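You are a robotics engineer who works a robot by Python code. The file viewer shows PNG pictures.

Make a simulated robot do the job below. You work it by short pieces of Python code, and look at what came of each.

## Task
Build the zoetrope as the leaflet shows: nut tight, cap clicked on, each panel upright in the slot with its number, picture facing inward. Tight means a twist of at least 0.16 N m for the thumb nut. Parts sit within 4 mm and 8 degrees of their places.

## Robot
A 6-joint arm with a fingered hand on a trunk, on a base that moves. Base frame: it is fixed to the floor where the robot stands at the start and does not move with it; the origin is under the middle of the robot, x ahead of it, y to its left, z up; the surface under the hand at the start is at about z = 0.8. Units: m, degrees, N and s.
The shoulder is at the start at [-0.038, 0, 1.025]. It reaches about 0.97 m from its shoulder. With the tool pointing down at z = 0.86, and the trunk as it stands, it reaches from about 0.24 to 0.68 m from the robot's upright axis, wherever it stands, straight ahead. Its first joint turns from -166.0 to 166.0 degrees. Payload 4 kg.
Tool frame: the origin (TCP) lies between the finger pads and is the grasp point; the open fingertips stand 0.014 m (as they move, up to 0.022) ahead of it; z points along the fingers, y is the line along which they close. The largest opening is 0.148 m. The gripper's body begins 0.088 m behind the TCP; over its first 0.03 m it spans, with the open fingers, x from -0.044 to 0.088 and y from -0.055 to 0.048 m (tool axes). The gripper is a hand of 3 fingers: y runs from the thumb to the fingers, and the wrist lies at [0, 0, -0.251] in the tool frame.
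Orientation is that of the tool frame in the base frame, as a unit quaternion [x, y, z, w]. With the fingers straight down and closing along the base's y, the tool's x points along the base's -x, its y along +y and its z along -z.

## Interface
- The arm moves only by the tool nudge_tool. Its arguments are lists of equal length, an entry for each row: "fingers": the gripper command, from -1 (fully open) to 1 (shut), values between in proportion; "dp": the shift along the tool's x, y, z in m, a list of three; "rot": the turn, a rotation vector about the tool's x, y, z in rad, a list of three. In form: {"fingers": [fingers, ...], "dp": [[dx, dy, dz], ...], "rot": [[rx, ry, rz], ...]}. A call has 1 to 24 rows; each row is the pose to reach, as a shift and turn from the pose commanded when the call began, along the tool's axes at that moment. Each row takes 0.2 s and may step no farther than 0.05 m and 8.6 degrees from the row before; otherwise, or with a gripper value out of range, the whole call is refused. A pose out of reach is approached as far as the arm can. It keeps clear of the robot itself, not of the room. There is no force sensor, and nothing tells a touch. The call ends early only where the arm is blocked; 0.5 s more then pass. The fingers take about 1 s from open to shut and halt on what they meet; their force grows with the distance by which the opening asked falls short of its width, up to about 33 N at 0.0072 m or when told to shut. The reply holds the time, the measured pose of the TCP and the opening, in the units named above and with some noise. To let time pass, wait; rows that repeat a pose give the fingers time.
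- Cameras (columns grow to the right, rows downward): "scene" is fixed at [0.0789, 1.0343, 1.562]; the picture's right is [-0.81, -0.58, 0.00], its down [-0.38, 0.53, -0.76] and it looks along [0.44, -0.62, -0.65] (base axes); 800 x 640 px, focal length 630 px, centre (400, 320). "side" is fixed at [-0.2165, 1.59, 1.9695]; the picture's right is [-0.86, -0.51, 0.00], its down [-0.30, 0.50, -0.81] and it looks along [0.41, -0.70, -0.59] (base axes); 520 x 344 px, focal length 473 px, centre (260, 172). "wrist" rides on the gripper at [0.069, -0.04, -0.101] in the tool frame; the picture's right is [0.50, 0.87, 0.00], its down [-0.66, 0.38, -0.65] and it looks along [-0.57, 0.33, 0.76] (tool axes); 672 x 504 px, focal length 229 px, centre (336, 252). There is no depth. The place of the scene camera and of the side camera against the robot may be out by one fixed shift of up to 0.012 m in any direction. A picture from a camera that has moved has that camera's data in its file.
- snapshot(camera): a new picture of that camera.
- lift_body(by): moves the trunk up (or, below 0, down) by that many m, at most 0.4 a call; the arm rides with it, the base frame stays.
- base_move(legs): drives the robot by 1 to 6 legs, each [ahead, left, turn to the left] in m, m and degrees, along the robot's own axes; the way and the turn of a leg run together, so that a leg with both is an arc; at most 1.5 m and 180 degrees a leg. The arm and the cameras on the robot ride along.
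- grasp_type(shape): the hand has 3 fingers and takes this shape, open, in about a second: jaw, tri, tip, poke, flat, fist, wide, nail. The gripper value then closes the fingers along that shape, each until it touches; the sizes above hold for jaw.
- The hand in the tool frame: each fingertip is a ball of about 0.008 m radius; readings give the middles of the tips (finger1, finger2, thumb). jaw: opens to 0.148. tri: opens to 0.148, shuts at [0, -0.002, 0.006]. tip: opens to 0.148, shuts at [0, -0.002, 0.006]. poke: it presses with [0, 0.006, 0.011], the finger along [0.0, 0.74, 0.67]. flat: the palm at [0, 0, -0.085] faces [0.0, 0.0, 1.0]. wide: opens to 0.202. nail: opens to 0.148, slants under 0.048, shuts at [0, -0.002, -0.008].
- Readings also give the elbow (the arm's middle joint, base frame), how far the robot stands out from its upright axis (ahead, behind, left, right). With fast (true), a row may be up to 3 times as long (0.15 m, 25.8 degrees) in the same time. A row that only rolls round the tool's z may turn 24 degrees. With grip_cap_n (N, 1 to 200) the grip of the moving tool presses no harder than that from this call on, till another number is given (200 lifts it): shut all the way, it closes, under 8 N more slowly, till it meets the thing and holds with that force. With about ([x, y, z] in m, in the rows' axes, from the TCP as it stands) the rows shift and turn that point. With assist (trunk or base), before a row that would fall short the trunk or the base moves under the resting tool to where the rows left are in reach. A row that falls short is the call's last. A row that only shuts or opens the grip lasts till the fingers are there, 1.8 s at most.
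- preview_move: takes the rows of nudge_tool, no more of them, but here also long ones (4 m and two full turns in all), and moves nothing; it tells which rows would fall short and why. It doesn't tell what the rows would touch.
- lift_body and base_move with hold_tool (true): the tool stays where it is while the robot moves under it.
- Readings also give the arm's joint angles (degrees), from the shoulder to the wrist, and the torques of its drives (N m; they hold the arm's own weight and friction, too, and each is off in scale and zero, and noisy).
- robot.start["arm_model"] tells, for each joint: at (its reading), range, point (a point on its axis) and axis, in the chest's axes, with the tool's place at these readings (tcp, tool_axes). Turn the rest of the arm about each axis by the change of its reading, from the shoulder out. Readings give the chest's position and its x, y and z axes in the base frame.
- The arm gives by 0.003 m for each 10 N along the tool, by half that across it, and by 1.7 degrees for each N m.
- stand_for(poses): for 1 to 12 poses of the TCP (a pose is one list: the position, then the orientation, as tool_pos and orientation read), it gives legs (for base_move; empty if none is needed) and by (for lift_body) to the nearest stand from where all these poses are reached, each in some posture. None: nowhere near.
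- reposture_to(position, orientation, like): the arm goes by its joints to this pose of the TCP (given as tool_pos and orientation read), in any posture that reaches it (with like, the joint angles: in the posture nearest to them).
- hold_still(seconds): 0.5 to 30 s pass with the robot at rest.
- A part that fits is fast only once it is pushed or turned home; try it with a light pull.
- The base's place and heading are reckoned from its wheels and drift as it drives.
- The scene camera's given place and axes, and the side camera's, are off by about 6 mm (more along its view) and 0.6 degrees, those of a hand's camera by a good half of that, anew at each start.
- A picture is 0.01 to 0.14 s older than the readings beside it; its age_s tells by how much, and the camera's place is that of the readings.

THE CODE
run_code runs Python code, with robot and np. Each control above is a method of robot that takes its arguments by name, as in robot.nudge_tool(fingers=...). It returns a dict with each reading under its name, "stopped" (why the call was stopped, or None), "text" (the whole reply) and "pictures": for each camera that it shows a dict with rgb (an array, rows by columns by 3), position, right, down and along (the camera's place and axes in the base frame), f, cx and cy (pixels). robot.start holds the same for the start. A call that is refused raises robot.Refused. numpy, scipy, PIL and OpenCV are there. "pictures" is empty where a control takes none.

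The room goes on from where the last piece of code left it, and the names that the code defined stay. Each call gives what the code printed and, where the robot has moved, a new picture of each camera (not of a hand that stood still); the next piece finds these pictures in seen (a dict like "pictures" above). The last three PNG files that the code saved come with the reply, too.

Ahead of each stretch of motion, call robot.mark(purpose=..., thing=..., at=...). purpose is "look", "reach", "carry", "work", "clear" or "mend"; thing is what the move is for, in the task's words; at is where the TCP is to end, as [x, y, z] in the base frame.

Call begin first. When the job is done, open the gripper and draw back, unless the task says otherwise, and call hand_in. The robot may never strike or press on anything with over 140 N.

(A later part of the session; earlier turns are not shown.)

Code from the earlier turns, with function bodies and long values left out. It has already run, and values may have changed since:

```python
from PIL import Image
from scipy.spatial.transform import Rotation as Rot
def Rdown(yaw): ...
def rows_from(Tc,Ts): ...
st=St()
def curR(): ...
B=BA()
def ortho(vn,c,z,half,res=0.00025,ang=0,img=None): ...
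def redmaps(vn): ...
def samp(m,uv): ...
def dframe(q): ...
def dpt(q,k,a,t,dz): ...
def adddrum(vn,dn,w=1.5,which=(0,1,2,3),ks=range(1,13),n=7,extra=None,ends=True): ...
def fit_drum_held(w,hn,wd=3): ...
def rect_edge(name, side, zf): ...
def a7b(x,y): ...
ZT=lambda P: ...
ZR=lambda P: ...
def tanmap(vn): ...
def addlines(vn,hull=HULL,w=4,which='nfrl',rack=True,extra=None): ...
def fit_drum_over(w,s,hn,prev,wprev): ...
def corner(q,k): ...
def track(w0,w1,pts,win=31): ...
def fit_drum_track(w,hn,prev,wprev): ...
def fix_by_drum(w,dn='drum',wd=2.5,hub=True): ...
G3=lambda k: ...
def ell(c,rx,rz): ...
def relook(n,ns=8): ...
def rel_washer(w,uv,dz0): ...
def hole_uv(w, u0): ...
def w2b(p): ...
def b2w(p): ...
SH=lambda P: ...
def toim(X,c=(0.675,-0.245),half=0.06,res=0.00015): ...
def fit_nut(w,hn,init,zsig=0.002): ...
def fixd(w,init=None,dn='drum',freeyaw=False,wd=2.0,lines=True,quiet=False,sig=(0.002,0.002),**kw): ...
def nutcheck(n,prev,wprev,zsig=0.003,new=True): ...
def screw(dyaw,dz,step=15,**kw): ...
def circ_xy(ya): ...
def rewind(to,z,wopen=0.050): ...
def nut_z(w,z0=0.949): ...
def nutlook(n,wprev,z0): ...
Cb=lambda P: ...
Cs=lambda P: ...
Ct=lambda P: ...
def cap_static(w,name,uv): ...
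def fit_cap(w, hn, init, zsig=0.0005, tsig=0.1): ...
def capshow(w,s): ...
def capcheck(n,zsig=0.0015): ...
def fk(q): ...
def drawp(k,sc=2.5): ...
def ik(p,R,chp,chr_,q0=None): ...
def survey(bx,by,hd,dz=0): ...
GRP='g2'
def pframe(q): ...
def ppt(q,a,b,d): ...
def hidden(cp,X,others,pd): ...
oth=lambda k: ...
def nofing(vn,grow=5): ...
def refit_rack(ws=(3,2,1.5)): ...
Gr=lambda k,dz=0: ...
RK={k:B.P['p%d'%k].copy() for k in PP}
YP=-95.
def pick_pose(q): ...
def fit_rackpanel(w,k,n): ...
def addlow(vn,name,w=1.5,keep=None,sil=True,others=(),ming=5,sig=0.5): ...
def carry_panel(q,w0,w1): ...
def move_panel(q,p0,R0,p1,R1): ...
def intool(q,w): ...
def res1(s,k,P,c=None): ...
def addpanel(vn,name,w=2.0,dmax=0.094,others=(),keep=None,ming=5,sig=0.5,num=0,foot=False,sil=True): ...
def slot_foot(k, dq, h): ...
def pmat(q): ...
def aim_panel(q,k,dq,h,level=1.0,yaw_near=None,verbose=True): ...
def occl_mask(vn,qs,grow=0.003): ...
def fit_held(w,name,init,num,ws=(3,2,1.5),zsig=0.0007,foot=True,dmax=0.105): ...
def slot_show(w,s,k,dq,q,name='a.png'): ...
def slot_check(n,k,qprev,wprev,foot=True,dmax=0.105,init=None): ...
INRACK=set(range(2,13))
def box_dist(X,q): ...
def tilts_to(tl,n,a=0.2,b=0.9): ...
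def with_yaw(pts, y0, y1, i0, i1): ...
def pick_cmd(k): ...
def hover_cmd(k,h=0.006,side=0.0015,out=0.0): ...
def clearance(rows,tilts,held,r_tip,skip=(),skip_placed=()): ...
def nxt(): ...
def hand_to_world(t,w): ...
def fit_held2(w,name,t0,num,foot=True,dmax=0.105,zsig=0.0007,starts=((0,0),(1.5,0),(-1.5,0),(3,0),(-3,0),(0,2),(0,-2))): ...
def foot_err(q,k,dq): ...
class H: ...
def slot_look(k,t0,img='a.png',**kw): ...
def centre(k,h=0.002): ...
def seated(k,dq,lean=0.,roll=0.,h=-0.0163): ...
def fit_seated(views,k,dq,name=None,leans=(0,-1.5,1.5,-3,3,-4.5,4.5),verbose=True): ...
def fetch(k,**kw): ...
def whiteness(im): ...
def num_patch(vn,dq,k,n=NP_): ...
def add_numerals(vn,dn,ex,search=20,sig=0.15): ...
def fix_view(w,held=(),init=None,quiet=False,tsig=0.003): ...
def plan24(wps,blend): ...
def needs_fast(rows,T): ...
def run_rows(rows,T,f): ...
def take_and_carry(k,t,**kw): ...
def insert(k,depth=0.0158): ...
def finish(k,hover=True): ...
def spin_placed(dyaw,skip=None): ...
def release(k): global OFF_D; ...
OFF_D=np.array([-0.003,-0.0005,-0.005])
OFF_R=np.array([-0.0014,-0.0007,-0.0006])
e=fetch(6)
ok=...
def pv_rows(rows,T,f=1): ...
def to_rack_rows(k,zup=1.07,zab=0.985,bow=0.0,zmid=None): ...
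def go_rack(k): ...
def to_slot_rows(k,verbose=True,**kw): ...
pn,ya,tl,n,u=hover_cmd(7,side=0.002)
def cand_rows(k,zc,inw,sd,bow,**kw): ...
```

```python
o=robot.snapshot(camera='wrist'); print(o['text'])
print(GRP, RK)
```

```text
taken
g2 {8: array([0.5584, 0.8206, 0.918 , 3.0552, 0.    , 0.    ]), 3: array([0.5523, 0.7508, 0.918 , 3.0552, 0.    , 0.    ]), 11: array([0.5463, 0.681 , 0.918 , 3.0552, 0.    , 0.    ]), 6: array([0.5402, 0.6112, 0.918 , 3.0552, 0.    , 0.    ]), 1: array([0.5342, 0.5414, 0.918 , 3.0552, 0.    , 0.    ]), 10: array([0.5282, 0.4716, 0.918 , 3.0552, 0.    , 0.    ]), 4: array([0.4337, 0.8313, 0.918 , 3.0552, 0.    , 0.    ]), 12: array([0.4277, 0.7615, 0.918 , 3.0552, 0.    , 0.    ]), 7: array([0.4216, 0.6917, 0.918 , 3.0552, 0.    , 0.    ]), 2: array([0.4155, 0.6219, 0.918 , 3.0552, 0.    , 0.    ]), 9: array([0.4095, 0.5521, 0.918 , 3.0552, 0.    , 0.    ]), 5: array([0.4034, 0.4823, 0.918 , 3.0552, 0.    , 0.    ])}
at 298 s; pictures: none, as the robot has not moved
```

```python
print(st.last['text'])
print(st.last.keys())
o=st.last
for lg in st.log[-12:]: print(np.round(lg[0],3),round(lg[1],1),lg[4])
```

```text
t: 298.4
tool_pos: [0.4216, 0.6944, 0.9048]
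orientation: [0.738, 0.675, 0.003, 0.0]
width: 0.0427
shape: jaw
fingertips: [[0.0249, 0.0141, 0.0048], [-0.0252, 0.0153, 0.0048], [0.0, -0.0289, 0.006]]
joint angles: [-43.1, 10.5, 0.0, 115.3, -10.1, 46.3, 54.7]
joint torques: [-1.62, -21.03, 0.32, -5.52, -0.06, -0.03, -0.02]
elbow: [0.2381, 0.4843, 1.3632]
joints allow a turn about the tool's z of: [110.0, -220.0]
trunk travel left (down, up): [-0.175, 0.142]
robot x, y, heading: [0.1358, 0.4132, 0.0]
stands out: [0.349, 0.313, 0.377, 0.26]
chest position: [0.0655, 0.4124, 1.0309]
chest axes: [[0.9823, 0.0041, -0.1874], [-0.0041, 1.0, 0.0], [0.1874, 0.0008, 0.9823]]
dict_keys(['stopped', 'text', 't', 'tool_pos', 'orientation', 'width', 'shape', 'fingertips', 'joint angles', 'joint torques', 'elbow', "joints allow a turn about the tool's z of", 'trunk travel left (down, up)', 'robot x, y, heading', 'stands out', 'chest position', 'chest axes', 'pictures'])
[0.407 0.485 0.904] -95.0 [-13.6, -5.9, 0.0, 135.5, -3.2, 39.6, 20.9]
[0.375 0.042 1.019] -215.9 [60.0, 9.9, 0.0, 99.0, 13.2, 67.2, 61.2]
[0.373 0.041 1.015] -215.7 [59.0, 9.9, 0.0, 99.3, 11.0, 66.2, 62.6]
[0.373 0.042 0.997] -215.7 [58.7, 10.7, 0.0, 101.3, 11.2, 63.5, 62.4]
[0.373 0.042 0.997] -215.7 [58.6, 10.7, 0.0, 101.4, 11.3, 63.3, 62.4]
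[0.544 0.613 0.904] -95.0 [-25.1, 16.3, 0.0, 103.5, -5.4, 50.3, 33.2]
[0.544 0.613 0.904] -95.0 [-25.1, 16.2, 0.0, 103.5, -5.4, 50.3, 33.2]
[0.335 0.091 1.019] -245.9 [61.3, 0.3, 0.0, 111.9, 13.4, 63.0, 88.9]
[0.336 0.091 1.015] -245.6 [60.0, 0.0, 0.0, 112.6, 11.5, 61.5, 90.9]
[0.336 0.09  0.996] -245.3 [59.9, 1.4, 0.0, 114.4, 12.4, 58.6, 89.5]
[0.336 0.09  0.996] -245.3 [59.9, 1.4, 0.0, 114.4, 12.4, 58.6, 89.5]
[0.425 0.694 0.904] -95.0 [-43.1, 10.5, 0.0, 115.3, -10.1, 46.3, 54.7]
at 298 s; pictures: none, as the robot has not moved
```

```python
import re
chp=np.array(st.last['chest position']); chr_=Rot.from_matrix(np.array(st.last['chest axes']).T)
def pv_poses(poses):
    dp,rot=rows_from((st.p,curR()),[(np.array(p),Rdown(y)) for p,y in poses])
    return robot.preview_move(fingers=[1]*len(dp),dp=dp,rot=rot)['text']
def limit(p0,p1,ya):
    ps=[((0.45,0.5,1.06),(YP+ya)/2),(p0,ya)]+[(np.array(p0)+(np.array(p1)-p0)*f,ya) for f in np.linspace(0,1,21)[1:]]
    t=pv_poses(ps); m=re.search(r'row (\d+)',t)
    if t.startswith('every'): i=len(ps)-1; why='ok'
    else: i=int(m.group(1))-2; why=t[t.find('('):t.find(';')]
    q,err=ik(ps[i][0],Rdown(ya),chp,chr_); print(np.round(ps[i][0],3),ya,np.round(q,1),why)
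for z in (1.0,1.02,1.06):
    for y,ya in ((0.153,-276.5),(0.21,-306.5),(0.245,-200),(0.245,23),(0.4,-150)):
        limit(np.array([0.46,y,z]),np.array([0.28,y,z]),ya)
for k in range(7,13):
    pn,ya,tl,n,u=hover_cmd(k); print(k,np.round(pn,3),round(ya,1),np.round(ik(pn,Rdown(ya),chp,chr_)[0],1))
```

```text
[0.45 0.5  1.06] -276.5 [ -16.2  -11.7    0.   112.5   -3.2   68.9 -156.2] (row 2: joint 6 at its end (1 is at the shoulder)
[0.45 0.5  1.06] -306.5 [ -16.2  -11.7    0.   112.5   -3.2   68.9 -126.2] (row 2: joint 6 at its end (1 is at the shoulder)
[0.334 0.245 1.   ] -200 [ 41.3 -17.6   0.  131.    8.3  58.7  65.1] (row 17: the arm would meet the robot's body
[0.334 0.245 1.   ] 23 [  41.3  -17.6    0.   131.     8.3   58.7 -157.9] (row 17: the arm would meet the robot's body
[0.28 0.4  1.  ] -150 [  5.4 -38.3   0.  144.7   1.1  62.8  54.4] ok
[0.45 0.5  1.06] -276.5 [ -16.2  -11.7    0.   112.5   -3.2   68.9 -156.2] (row 2: joint 6 at its end (1 is at the shoulder)
[0.45 0.5  1.06] -306.5 [ -16.2  -11.7    0.   112.5   -3.2   68.9 -126.2] (row 2: joint 6 at its end (1 is at the shoulder)
[0.343 0.245 1.02 ] -200 [ 40.5 -17.9   0.  127.6   7.9  62.3  66.5] (row 16: the arm would meet the robot's body
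[0.343 0.245 1.02 ] 23 [  40.6  -17.9    0.   127.6    7.9   62.3 -156.5] (row 16: the arm would meet the robot's body
[0.28 0.4  1.02] -150 [  5.6 -39.6   0.  142.    1.1  66.9  54.3] ok
[0.45 0.5  1.06] -276.5 [ -16.2  -11.7    0.   112.5   -3.2   68.9 -156.2] (row 2: joint 6 at its end (1 is at the shoulder)
[0.45 0.5  1.06] -306.5 [ -16.2  -11.7    0.   112.5   -3.2   68.9 -126.2] (row 2: joint 6 at its end (1 is at the shoulder)
[0.352 0.245 1.06 ] -200 [ 40.4 -18.9   0.  121.5   7.5  69.3  67.7] (row 15: the arm would meet the robot's body
[0.352 0.245 1.06 ] 23 [  40.4  -18.9    0.   121.5    7.5   69.3 -155.3] (row 15: the arm would meet the robot's body
[0.28 0.4  1.06] -150 [  5.9 -41.3   0.  136.2   1.1  74.4  54.1] ok
7 [0.326 0.153 1.021] -276.5 [ 55.4  -8.7   0.  120.   10.   62.8 127.2]
8 [0.349 0.21  1.022] -306.5 [ 45.1 -13.5   0.  123.5   8.6  62.6 168.2]
9 [0.398 0.248 1.022] 23.5 [  33.5  -11.7    0.   120.3    6.7   62.5 -149.3]
10 [0.459 0.256 1.022] -6.5 [  26.9   -4.7    0.   111.8    5.4   63.4 -112.1]
11 [0.517 0.233 1.021] -36.5 [ 26.3   4.2   0.  100.2   5.2  66.  -81.2]
12 [0.555 0.184 1.02 ] -66.5 [ 29.6  12.6   0.   88.5   5.7  69.5 -54.4]
at 298 s; pictures: scene, wrist, side
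```

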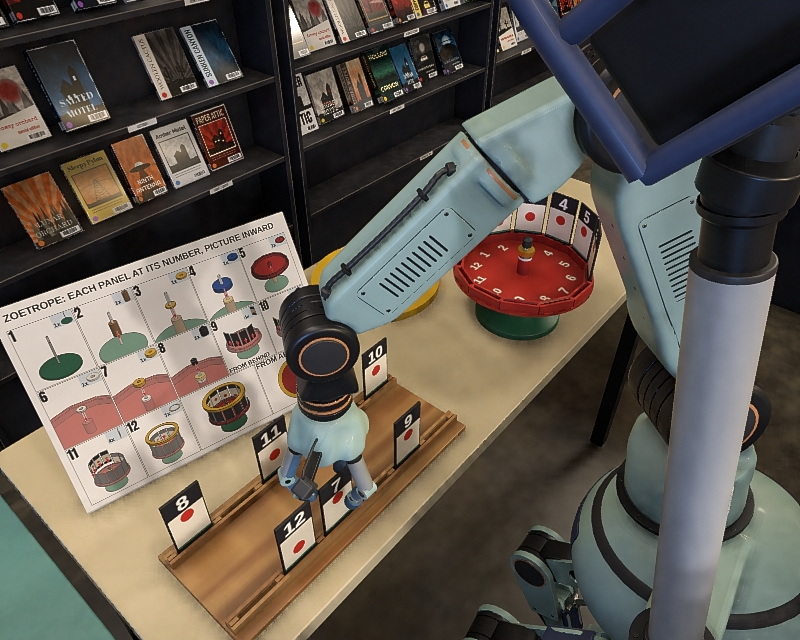

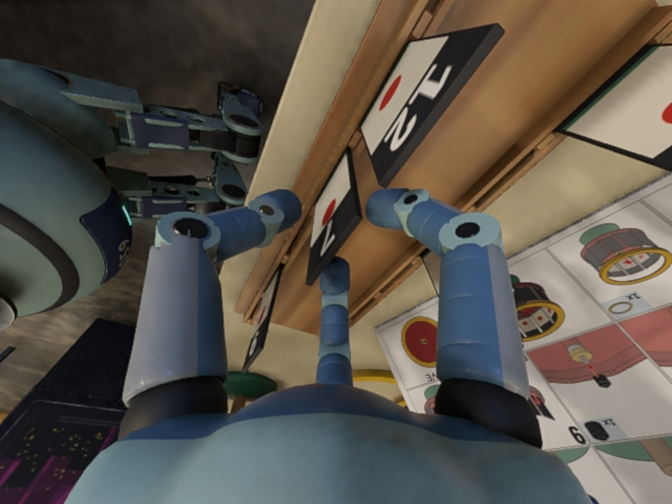

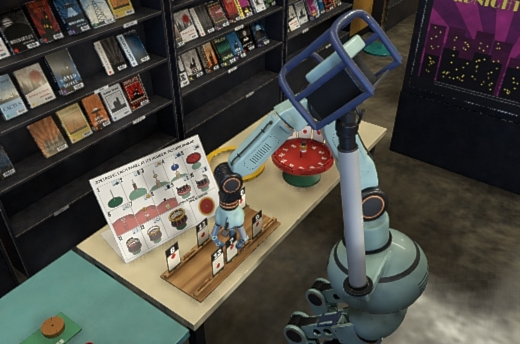

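```python
def limit(p0,p1,ya):
    ps=[((0.45,0.6,1.06),YP+(ya-YP)/3),((0.45,0.4,1.06),YP+(ya-YP)*2/3),(p0,ya)]+[(np.array(p0)+(np.array(p1)-p0)*f,ya) for f in np.linspace(0,1,21)[1:]]
    t=pv_poses(ps); m=re.search(r'row (\d+)',t)
    if t.startswith('every'): i=len(ps)-1; why='ok'
    else: i=int(m.group(1))-2; why=t[t.find('('):t.find('another')]
    q,err=ik(ps[i][0],Rdown(ya),chp,chr_); print(np.round(ps[i][0],3),ya,np.round(q,1),why)
for z in (0.995,1.02):
    for y,ya in ((0.09,-246),(0.153,-276.5),(0.153,-240),(0.21,-306.5),(0.21,-240)):
        limit(np.array([0.39,y,z]),np.array([0.29,y,z]),ya)
print(np.round(ik([0.336,0.09,0.996],Rdown(-245.3),chp,chr_)[0],1))
```

```text
[0.29  0.09  0.995] -246 [ 65.3  -1.1   0.  118.   11.4  59.1  85.4] ok
[0.45 0.4  1.06] -276.5 [   2.7  -13.6    0.   114.2    0.5   68.6 -176.1] (row 3: joint 6 at its end (1 is at the shoulder); short by 0.041 m and 46.0 degrees; 
[0.29  0.153 0.995] -240 [ 60.2  -9.6   0.  126.6  11.   58.1  84.6] ok
[0.45 0.4  1.06] -306.5 [   2.7  -13.6    0.   114.2    0.5   68.6 -146.1] (row 3: joint 6 at its end (1 is at the shoulder); short by 0.01 m and 13.0 degrees; the last pose is in reach with the trunk moved by 0.05 m; with assist the robot looks for a place from which the rows are in reach)
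fingertips at the last pose, as now bent (base frame): [[0.263, 0.197, 0.987], [0.292, 0.238, 0.986], [0.313, 0.191, 0.986]
[0.315 0.21  0.995] -240 [ 49.5 -15.1   0.  130.5   9.7  57.9  96.1] (row 19: the arm would meet the robot's body; short by 0.008 m and 0.0 degrees; the last pose is in reach with the trunk moved by 0.05 m; with assist the robot looks for a place from which the rows are in reach)
fingertips at the last pose, as now bent (base frame): [[0.29, 0.18, 0.987], [0.264, 0.223, 0.986], [0.315, 0.223, 0.986]
[0.29 0.09 1.02] -246 [ 65.9  -2.6   0.  115.4  11.   63.3  85.7] ok
[0.45 0.4  1.06] -276.5 [   2.7  -13.6    0.   114.2    0.5   68.6 -176.1] (row 3: joint 6 at its end (1 is at the shoulder); short by 0.04 m and 46.0 degrees; 
[0.29  0.153 1.02 ] -240 [ 61.  -11.3   0.  123.8  10.6  62.6  84.8] ok
[0.45 0.4  1.06] -306.5 [   2.7  -13.6    0.   114.2    0.5   68.6 -146.1] (row 3: joint 6 at its end (1 is at the shoulder); short by 0.01 m and 13.0 degrees; the last pose is in reach with the trunk moved by 0.1 m; with assist the robot looks for a place from which the rows are in reach)
fingertips at the last pose, as now bent (base frame): [[0.263, 0.197, 1.012], [0.292, 0.238, 1.011], [0.313, 0.191, 1.011]
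[0.33 0.21 1.02] -240 [ 47.9 -15.3   0.  126.    9.   62.4  98.7] (row 16: the arm would meet the robot's body; short by 0.006 m and 0.0 degrees; the last pose is in reach with the trunk moved by 0.1 m; with assist the robot looks for a place from which the rows are in reach)
fingertips at the last pose, as now bent (base frame): [[0.29, 0.18, 1.012], [0.264, 0.223, 1.011], [0.315, 0.223, 1.011]
[ 59.1   1.5   0.  113.4  10.7  60.   91.5]
at 298 s; pictures: scene, wrist, side
```

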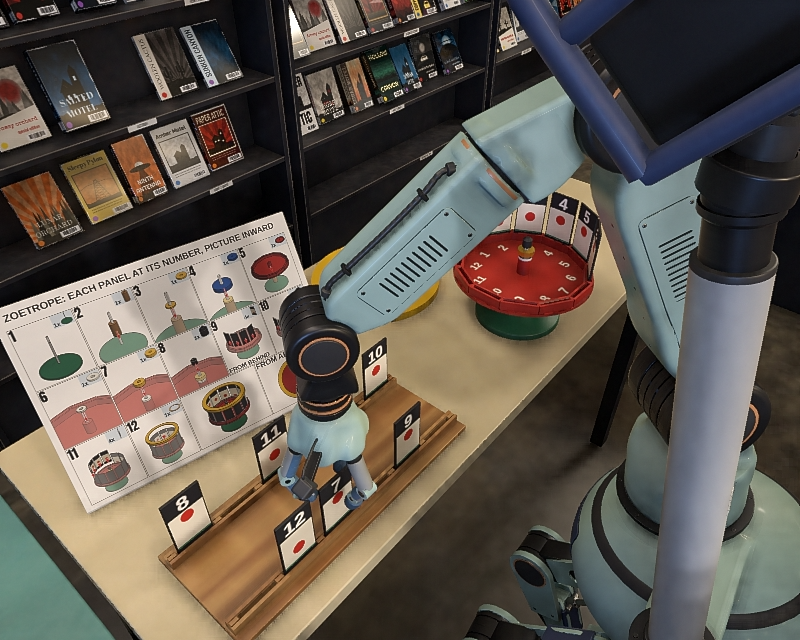

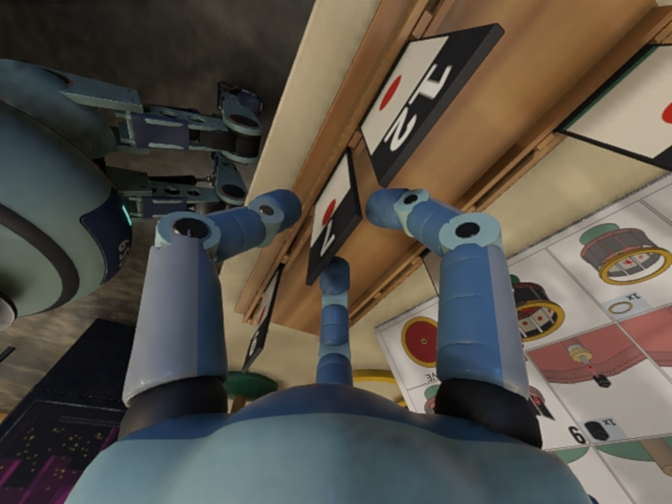

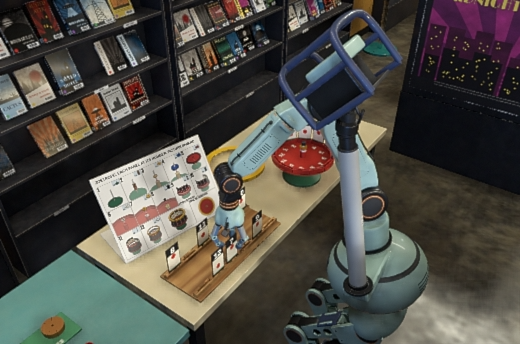

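```python
_rows_from0=rows_from
def rows_from(start,poses):
    dp,rot=_rows_from0(start,poses); prev=np.zeros(3); out=[]
    for r in rot:
        r=np.array(r); a=np.linalg.norm(r)
        if a>1e-6:
            alt=r*(1-2*np.pi/a)
            if np.linalg.norm(alt-prev)<np.linalg.norm(r-prev): r=alt
        out.append([float(x) for x in r]); prev=r
    return dp,out
for z in (0.995,1.02,1.04):
    for y,ya in ((0.153,-276.5),(0.21,-306.5)):
        limit(np.array([0.39,y,z]),np.array([0.29,y,z]),ya)
for par in ((1.055,0,0.012,0),(1.055,0.04,0,0.06),(1.055,0.03,0.02,0.06)):
    rows,T=cand_rows(7,*par,side=0.002); print(par,len(rows),pv_rows(rows,T)[:200],clearance(rows,T,True,0.009,skip=(7,)))
```

```text
[0.29  0.153 0.995] -276.5 [ 60.2  -9.6   0.  126.6  11.   58.1 121.1] ok
[0.315 0.21  0.995] -306.5 [ 49.5 -15.1   0.  130.5   9.7  57.9 162.6] (row 19: the arm would meet the robot's body; short by 0.008 m and 0.0 degrees; the last pose is in reach with the trunk moved by 0.05 m; with assist the robot looks for a place from which the rows are in reach)
fingertips at the last pose, as now bent (base frame): [[0.263, 0.197, 0.987], [0.292, 0.238, 0.986], [0.313, 0.191, 0.986]
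[0.29  0.153 1.02 ] -276.5 [ 61.  -11.3   0.  123.8  10.6  62.6 121.3] ok
[0.33 0.21 1.02] -306.5 [ 47.9 -15.3   0.  126.    9.   62.4 165.2] (row 16: the arm would meet the robot's body; short by 0.006 m and 0.0 degrees; the last pose is in reach with the trunk moved by 0.1 m; with assist the robot looks for a place from which the rows are in reach)
fingertips at the last pose, as now bent (base frame): [[0.263, 0.197, 1.012], [0.292, 0.238, 1.011], [0.313, 0.191, 1.011]
[0.29  0.153 1.04 ] -276.5 [ 61.6 -12.4   0.  121.4  10.4  66.1 121.3] ok
[0.34 0.21 1.04] -306.5 [ 47.  -15.4   0.  122.4   8.6  65.8 166.7] (row 14: the arm would meet the robot's body; short by 0.005 m and 0.0 degrees; the last pose is in reach with the trunk moved by 0.1 m; with assist the robot looks for a place from which the rows are in reach)
fingertips at the last pose, as now bent (base frame): [[0.263, 0.197, 1.032], [0.292, 0.237, 1.031], [0.313, 0.191, 1.031]
(1.055, 0, 0.012, 0) 22 would fall short: row 18, 19, 20, 21, 22 (row 18: the arm would meet the robot's body; short by 0.032 m and 11.0 degrees; another posture of the arm reaches the last pose; with assist the robot looks  [(6.4, ('slot', 6), 21), (8.9, 'rim', 21), (11.4, ('rack', 12), 0), (37.8, ('rack', 9), 9)]
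(1.055, 0.04, 0, 0.06) 23 every row is in reach
fingertips at the last pose, as now bent (base frame): [[0.309, 0.128, 1.012], [0.314, 0.178, 1.011], [0.355, 0.148, 1.013]] [(5.8, ('slot', 6), 22), (8.9, 'rim', 22), (11.4, ('rack', 12), 0), (38.6, ('rack', 9), 7)]
(1.055, 0.03, 0.02, 0.06) 23 every row is in reach
fingertips at the last pose, as now bent (base frame): [[0.309, 0.128, 1.012], [0.314, 0.178, 1.011], [0.355, 0.148, 1.013]] [(6.4, ('slot', 6), 22), (8.9, 'rim', 22), (11.4, ('rack', 12), 0), (38.4, ('rack', 9), 7)]
at 298 s; pictures: scene, wrist, side
```

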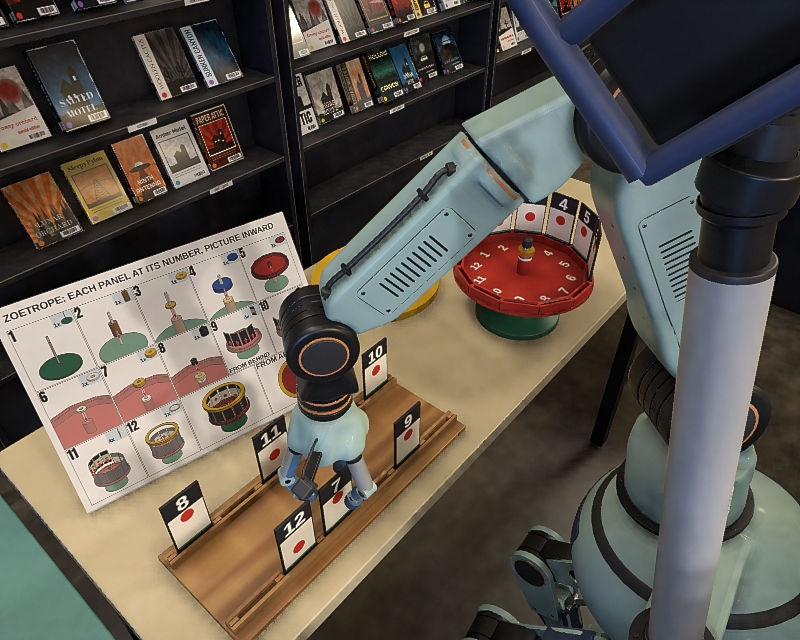

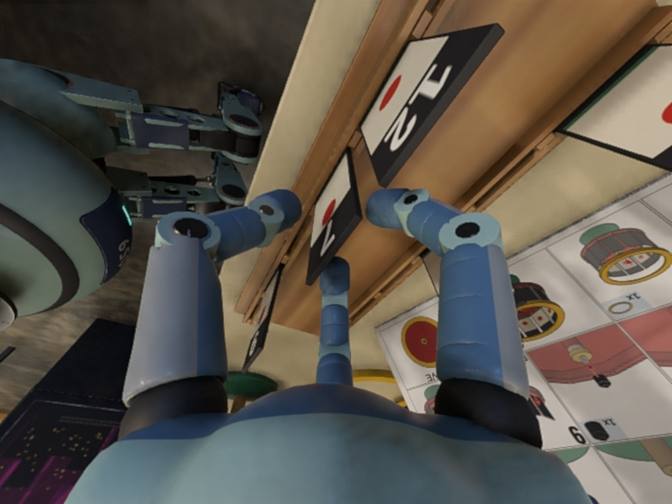

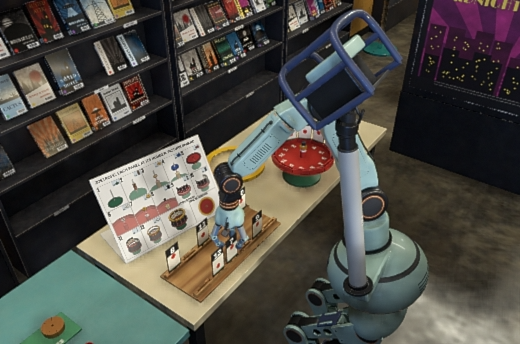

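```python
e=take_and_carry(7,H.pick,side=0.0015)
print(e)
ok=finish(7); print(ok)
```

```text
to slot 7 rows 23 [(5.9, ('slot', 6), 22), (8.9, 'rim', 22), (11.4, ('rack', 12), 0), (37.8, ('rack', 9), 9)] (1.055, 0.03, 0.02, 0) fast True
t 300.7 cmd [0.4253 0.6941 0.9041] yaw -95.0 err mm [-3.9  0.3  0.5] deg [ 0.23 -0.25 -0.11] w 0.0046 stop None
[[0.0061, 0.0041, 0.006], [-0.0084, 0.0051, 0.005], [-0.0001, -0.0118, 0.0059]]
t 305.9 cmd [0.3262 0.1527 1.0214] yaw -276.5 err mm [-0.3 -0.5 -4.8] deg [ 0.29 -0.17  0.22] w 0.0046 stop None
j7 124.6
drum: numerals [6, 7, 8, 9, 10, 11, 12] rms 0.05 edges 134/145 yaw 23.71 tilt [ 0.29 -1.12] tool-cmd [-2.5  1.3 -5. ]
top:2|0.38 s1:7|0.03 e1:0|0.00 s-1:12|0.30 v-1:12|0.10 hd:5|0.08 wb:14|0.03 bt:9|1.27
in hand: top [-0.2 -5.2 13.6] yaw,lean,roll [0.21 2.39 0.74] foot [ -1.6  -0.7 -96.3]
foot: inward 0.69 along -0.05 above rim 5.91 mm; yaw 0.42 lean -0.02 roll 1.20 deg
[ 0.6867 -0.0456  5.9095]
t 307.4 cmd [0.3253 0.1506 0.9997] yaw -277.0 err mm [ 0.4 -0.6 -3.4] deg [ 0.15 -0.04  0.33] w 0.004 stop None
drum: numerals [6, 7, 8, 9, 10, 11, 12] rms 0.05 edges 110/112 yaw 24.42 tilt [ 0.39 -1.14] tool-cmd [-1.7  0.8 -3.4]
top:4|0.22 s1:7|0.04 e1:0|0.00 s-1:11|0.29 v-1:12|0.05 hd:5|0.11 wb:14|0.09
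in hand: top [-0.  -5.4 12.8] yaw,lean,roll [0.36 2.6  0.81] foot [ -1.6  -0.5 -97.1]
foot: inward -0.02 along 0.70 above rim -15.23 mm; yaw -0.65 lean 0.64 roll 0.16 deg
t 308.7 cmd [0.3253 0.1506 0.9997] yaw -277.0 err mm [ 0.4 -0.6 -3.1] deg [0.08 0.05 0.16] w 0.0426 stop None
drum: numerals [6, 7, 10, 11, 12] rms 0.05 edges 92/95 yaw 24.40 tilt [ 0.3 -1.1] tool-cmd [-1.6  0.6 -3.1]
panel 7 (np.int64(51), 62) foot [  0.3  -0.5 -16.6] yaw 0.1 lean(in+) 0.53 roll -0.72 top apothem 114.0 z 1.0077
seated True
True
at 309 s; pictures: scene, wrist, side, a.png, b.png, c.png
```

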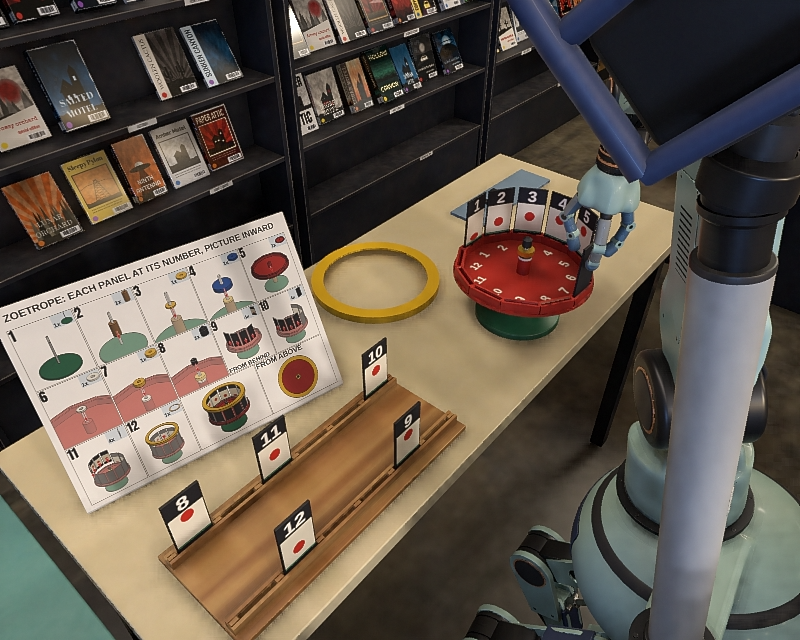

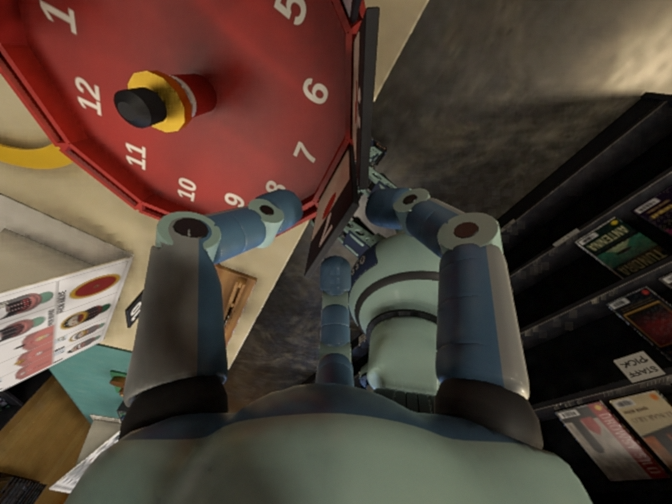

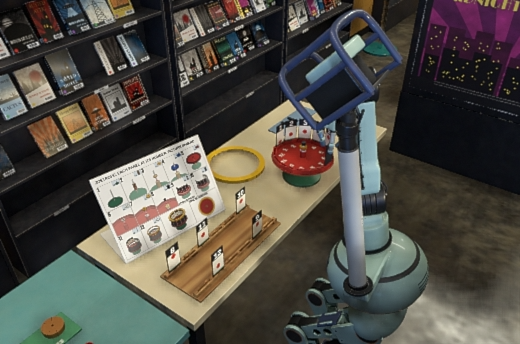

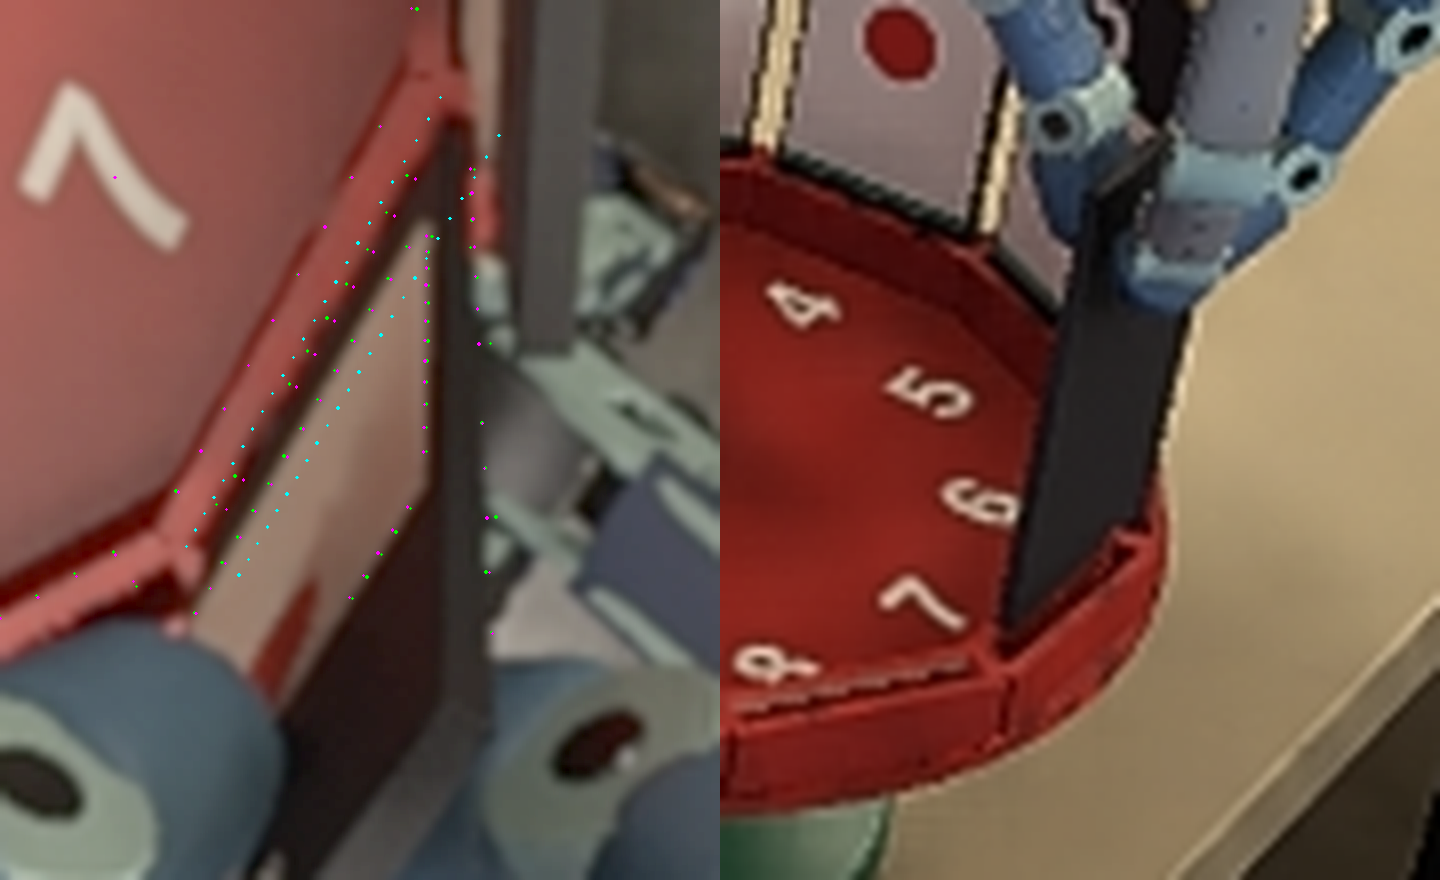

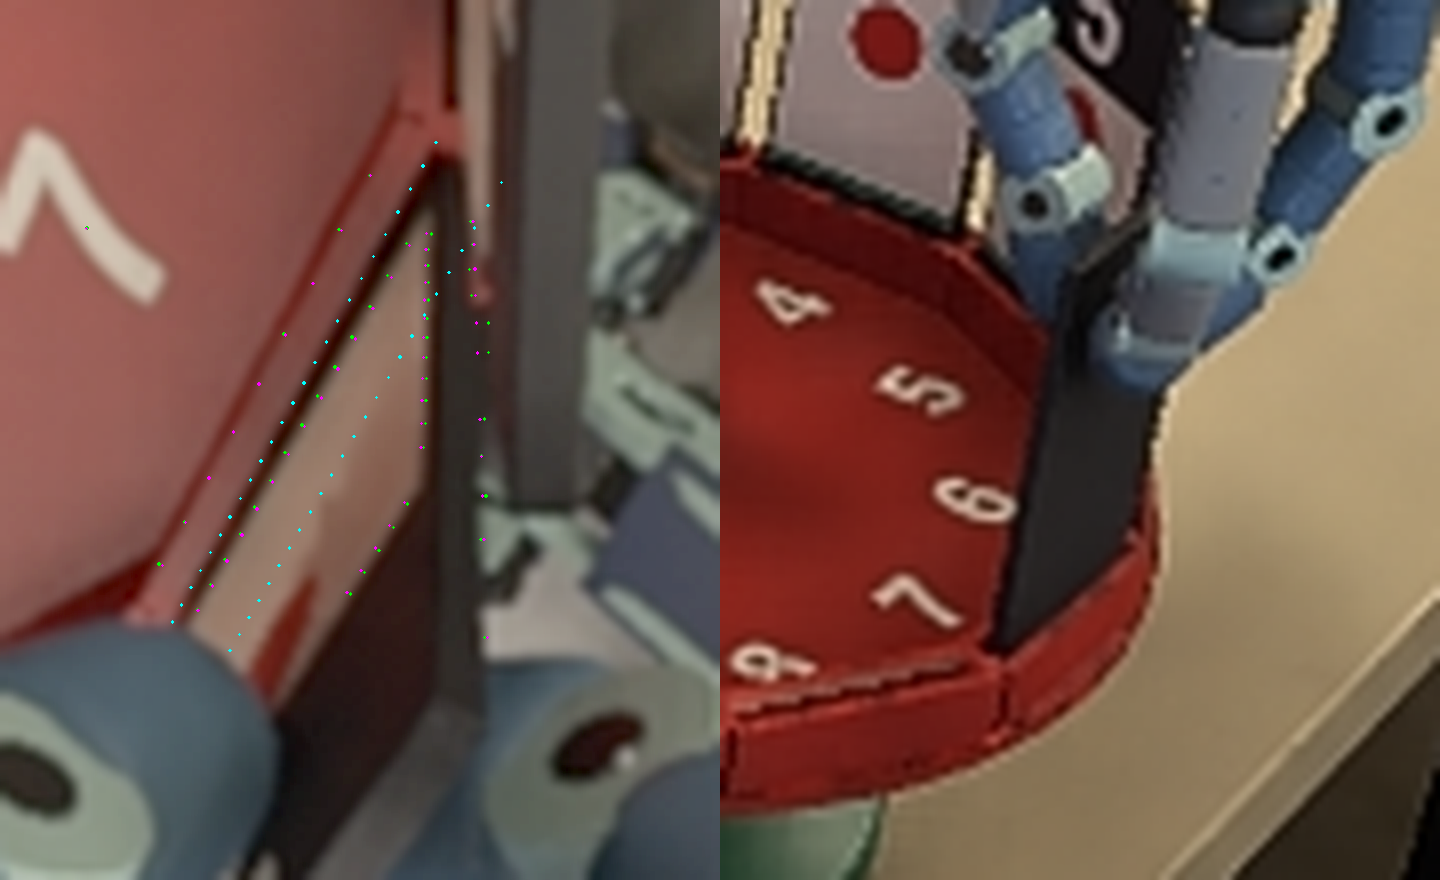

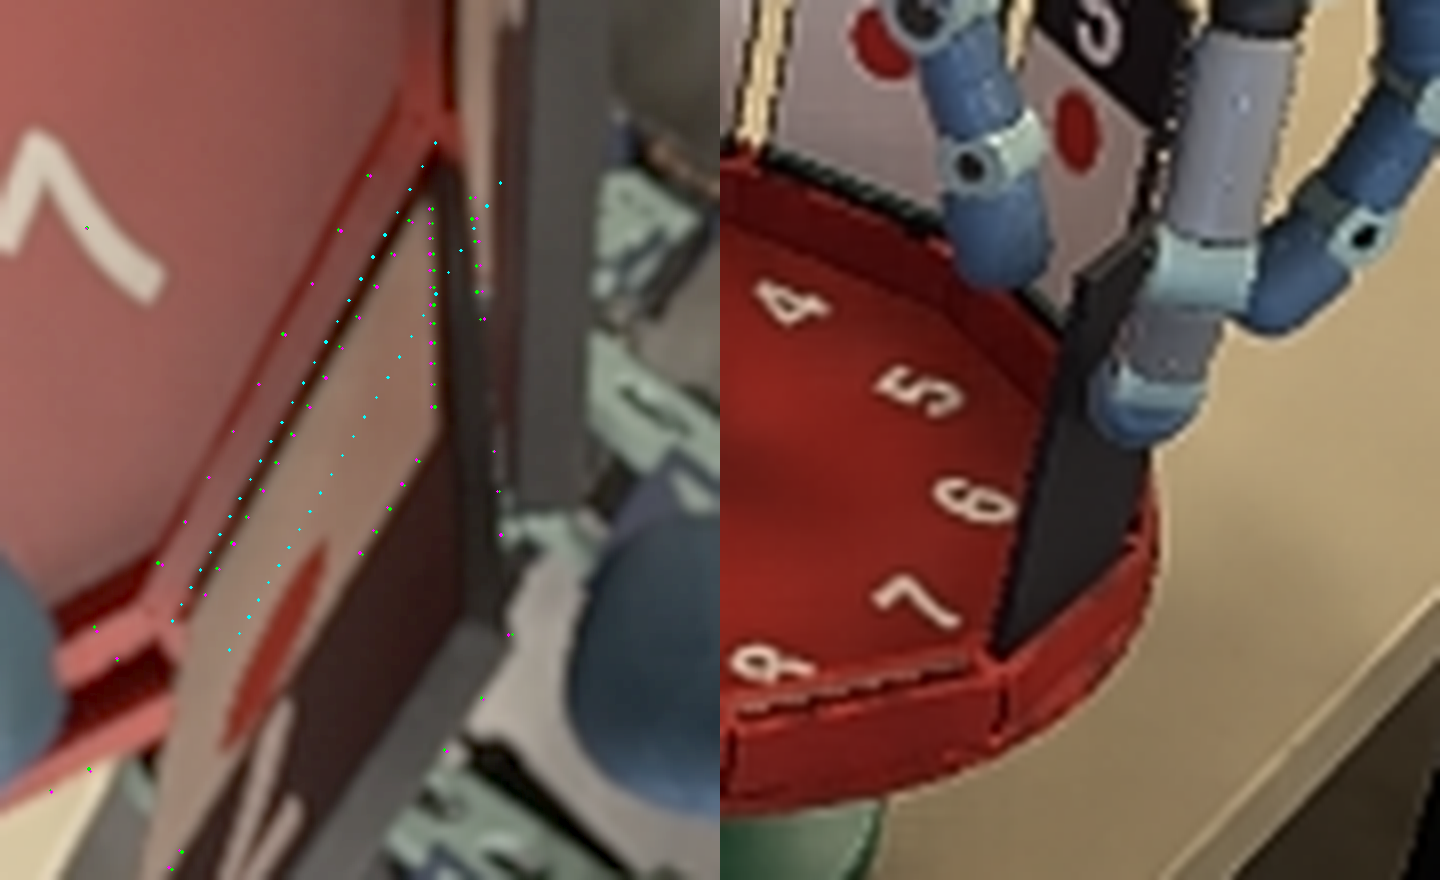

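```python
e=fetch(8,side=0.0015)
print(e)
if e is not None: ok=finish(8); print(ok)
```

```text
rows 24 [(7.6, ('rack', 8), 23), (8.6, ('slot', 7), 0), (15.0, ('slot', 6), 0), (59.6, 'cap', 0)] fast True 1.065 0.06
t 314.0 cmd [0.5623 0.8227 0.9041] yaw -95.0 err mm [-2.5  0.6  2.4] deg [-0.01 -0.16  0.38] w 0.0426 stop None
fit 68 0.07 in hand: top [-0.1 -2.3 11.4] [-0.34 -0.16 -0.07]
CHECK the pick
None
at 314 s; pictures: scene, wrist, side, p.png
```

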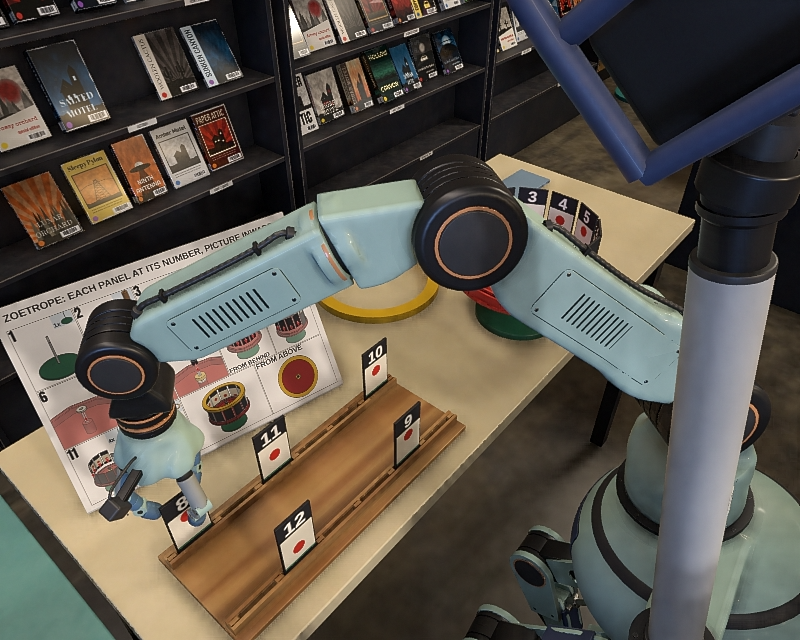

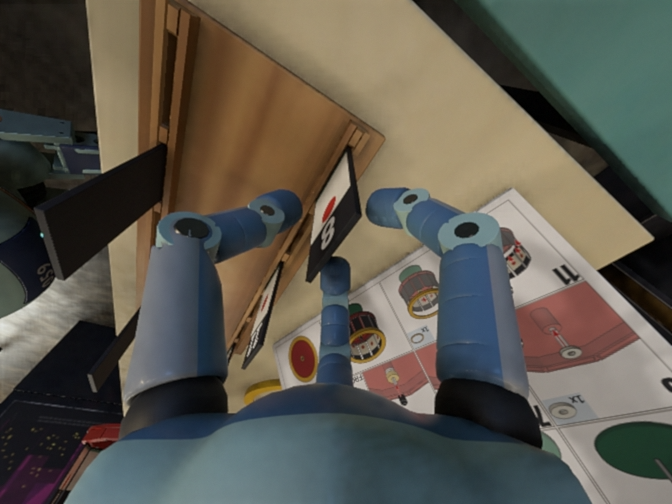

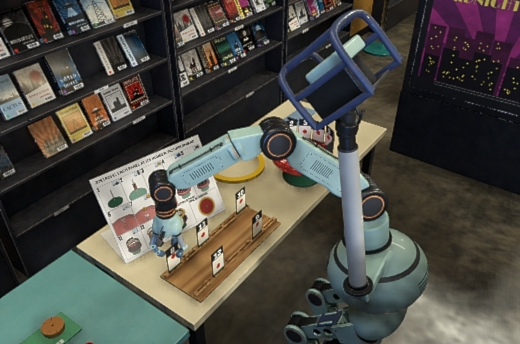

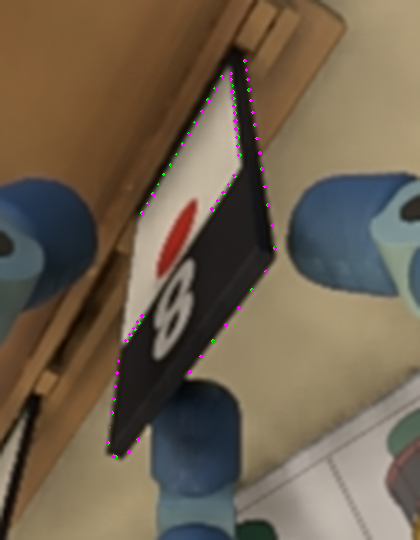

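```python
e=take_and_carry(8,H.pick,side=0.0015)
print(e)
ok=finish(8); print(ok)
```

```text
to slot 8 rows 23 [(6.2, ('slot', 7), 22), (9.3, 'rim', 22), (36.7, ('rack', 11), 8), (44.5, ('rack', 9), 12)] (1.055, 0.0, 0.05, 0) fast True
t 316.3 cmd [0.5623 0.8227 0.9041] yaw -95.0 err mm [-2.6  0.6  2.4] deg [ 0.16 -0.01  0.38] w 0.0033 stop None
[[0.0056, 0.004, 0.0063], [-0.0074, 0.004, 0.0053], [0.0001, -0.0108, 0.0054]]
t 320.7 cmd [0.348  0.2087 1.0237] yaw -305.8 err mm [36.3 69.2 25. ] deg [ 0.75  0.29 11.17] w 0.0037 stop None
j7 172.6
drum: numerals [8, 9, 10, 11] rms 0.04 edges 134/172 yaw 24.33 tilt [ 0.21 -1.18] tool-cmd [35.4 71.1 25.4]
top:3|0.24 s1:7|0.10 e1:2|0.09 s-1:13|0.08 v-1:12|0.09 hd:5|0.02 wb:14|0.15 bt:12|0.09
in hand: top [-0.5 -4.4 11.6] yaw,lean,roll [ 0.52  2.04 -0.69] foot [  0.8  -0.5 -98.3]
foot: inward -11.66 along 81.45 above rim 35.66 mm; yaw 11.81 lean 0.38 roll -0.36 deg
[-11.6627  81.4514  35.665 ]
CHECK hover
False
at 321 s; pictures: scene, wrist, side, a.png
```

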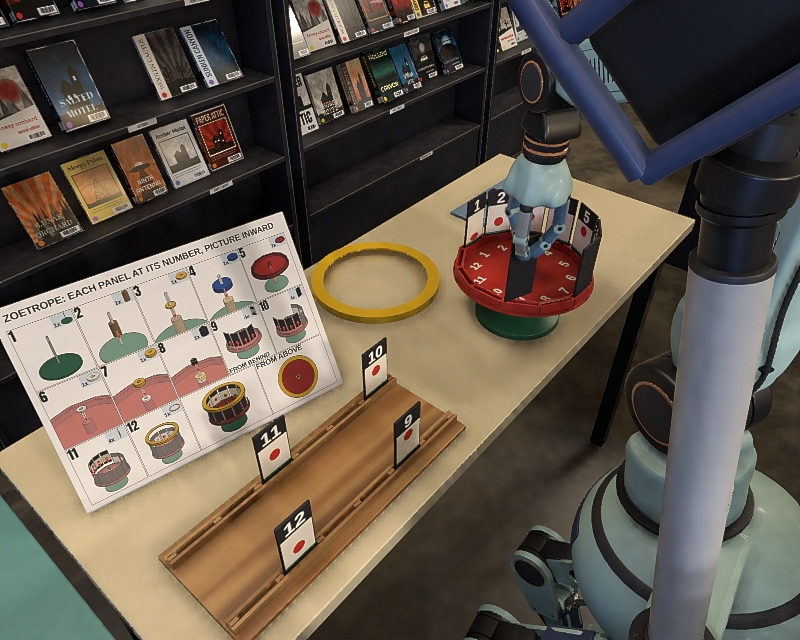

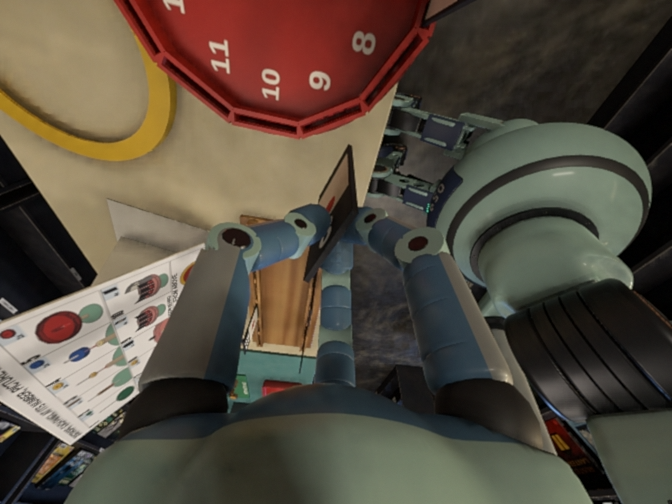

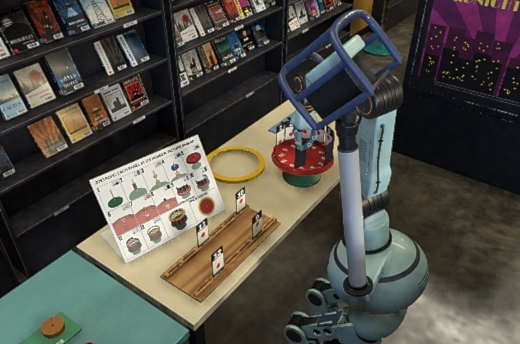

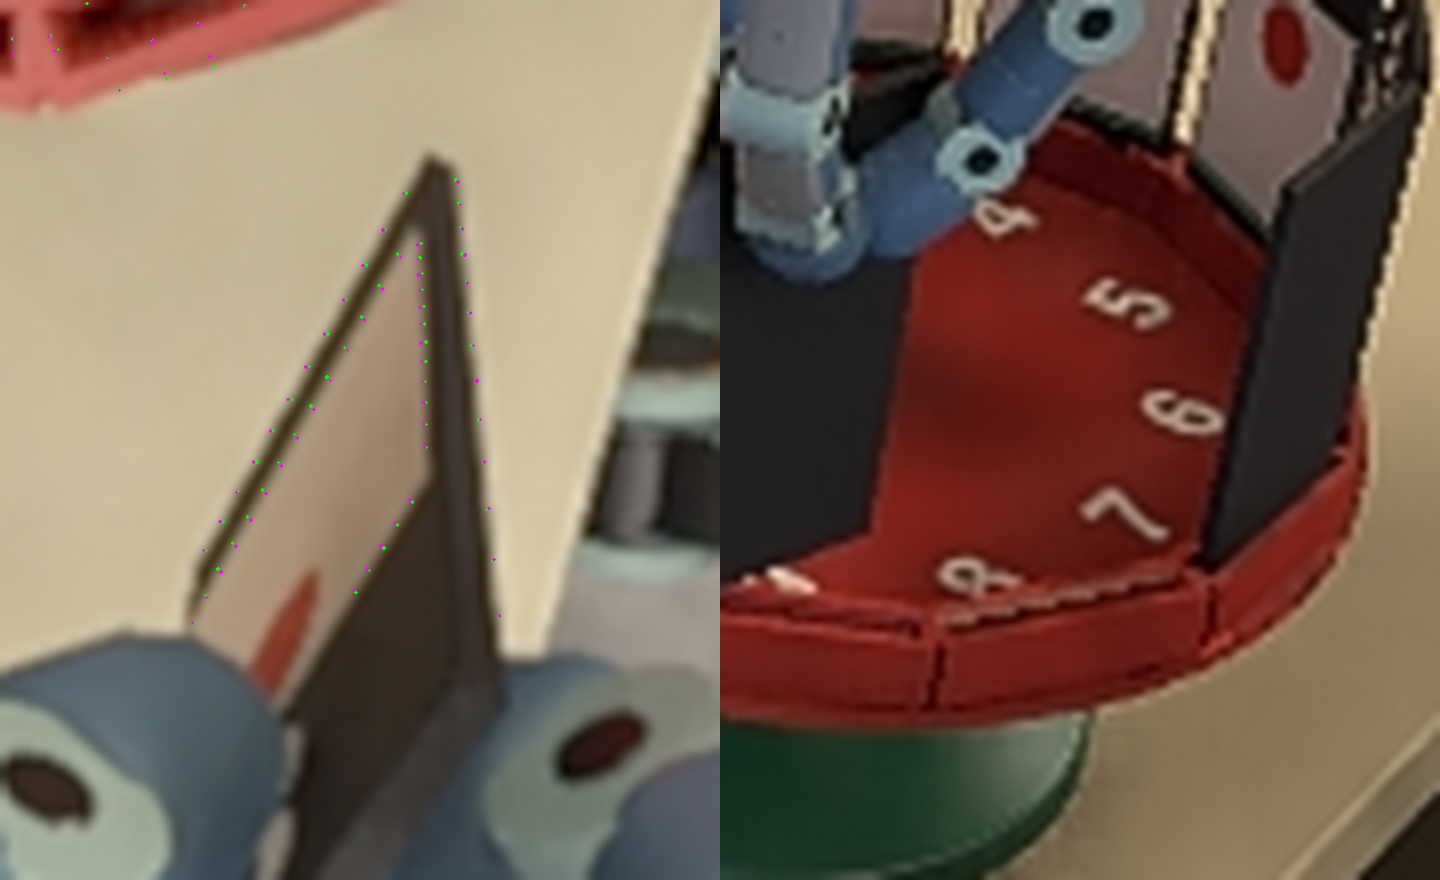

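```python
o=st.last; print(o['text'])
print(robot.preview_move(fingers=[1],dp=[[0,0,0]],rot=[[0,0,0]])['text'])
```

```text
t: 320.7
tool_pos: [0.3843, 0.2779, 1.0487]
orientation: [-0.54, 0.842, -0.012, 0.007]
width: 0.0037
shape: jaw
fingertips: [[0.0056, 0.004, 0.0063], [-0.0076, 0.0054, 0.0049], [0.0001, -0.0108, 0.0054]]
joint angles: [30.3, -18.4, 0.0, 121.9, 5.9, 65.6, 172.6]
joint torques: [-0.07, -8.69, 0.08, -7.43, -0.09, -0.09, -0.04]
elbow: [0.0931, 0.4518, 1.397]
out of reach, approached as far as the arm can: row 20 (row 20: joint 6 at its end (1 is at the shoulder); short by 0.01 m and 4.0 degrees)
joints allow a turn about the tool's z of: [0.0, -340.0]
trunk travel left (down, up): [-0.175, 0.142]
robot x, y, heading: [0.1359, 0.4132, 0.0]
stands out: [0.306, 0.313, 0.335, 0.26]
chest position: [0.0656, 0.4125, 1.0309]
chest axes: [[0.9823, 0.0041, -0.1875], [-0.0042, 1.0, -0.0001], [0.1875, 0.0009, 0.9823]]
every row is in reach
fingertips at the last pose, as now bent (base frame): [[0.378, 0.273, 1.043], [0.383, 0.285, 1.044], [0.395, 0.272, 1.043]]
at 321 s; pictures: scene, wrist, side
```

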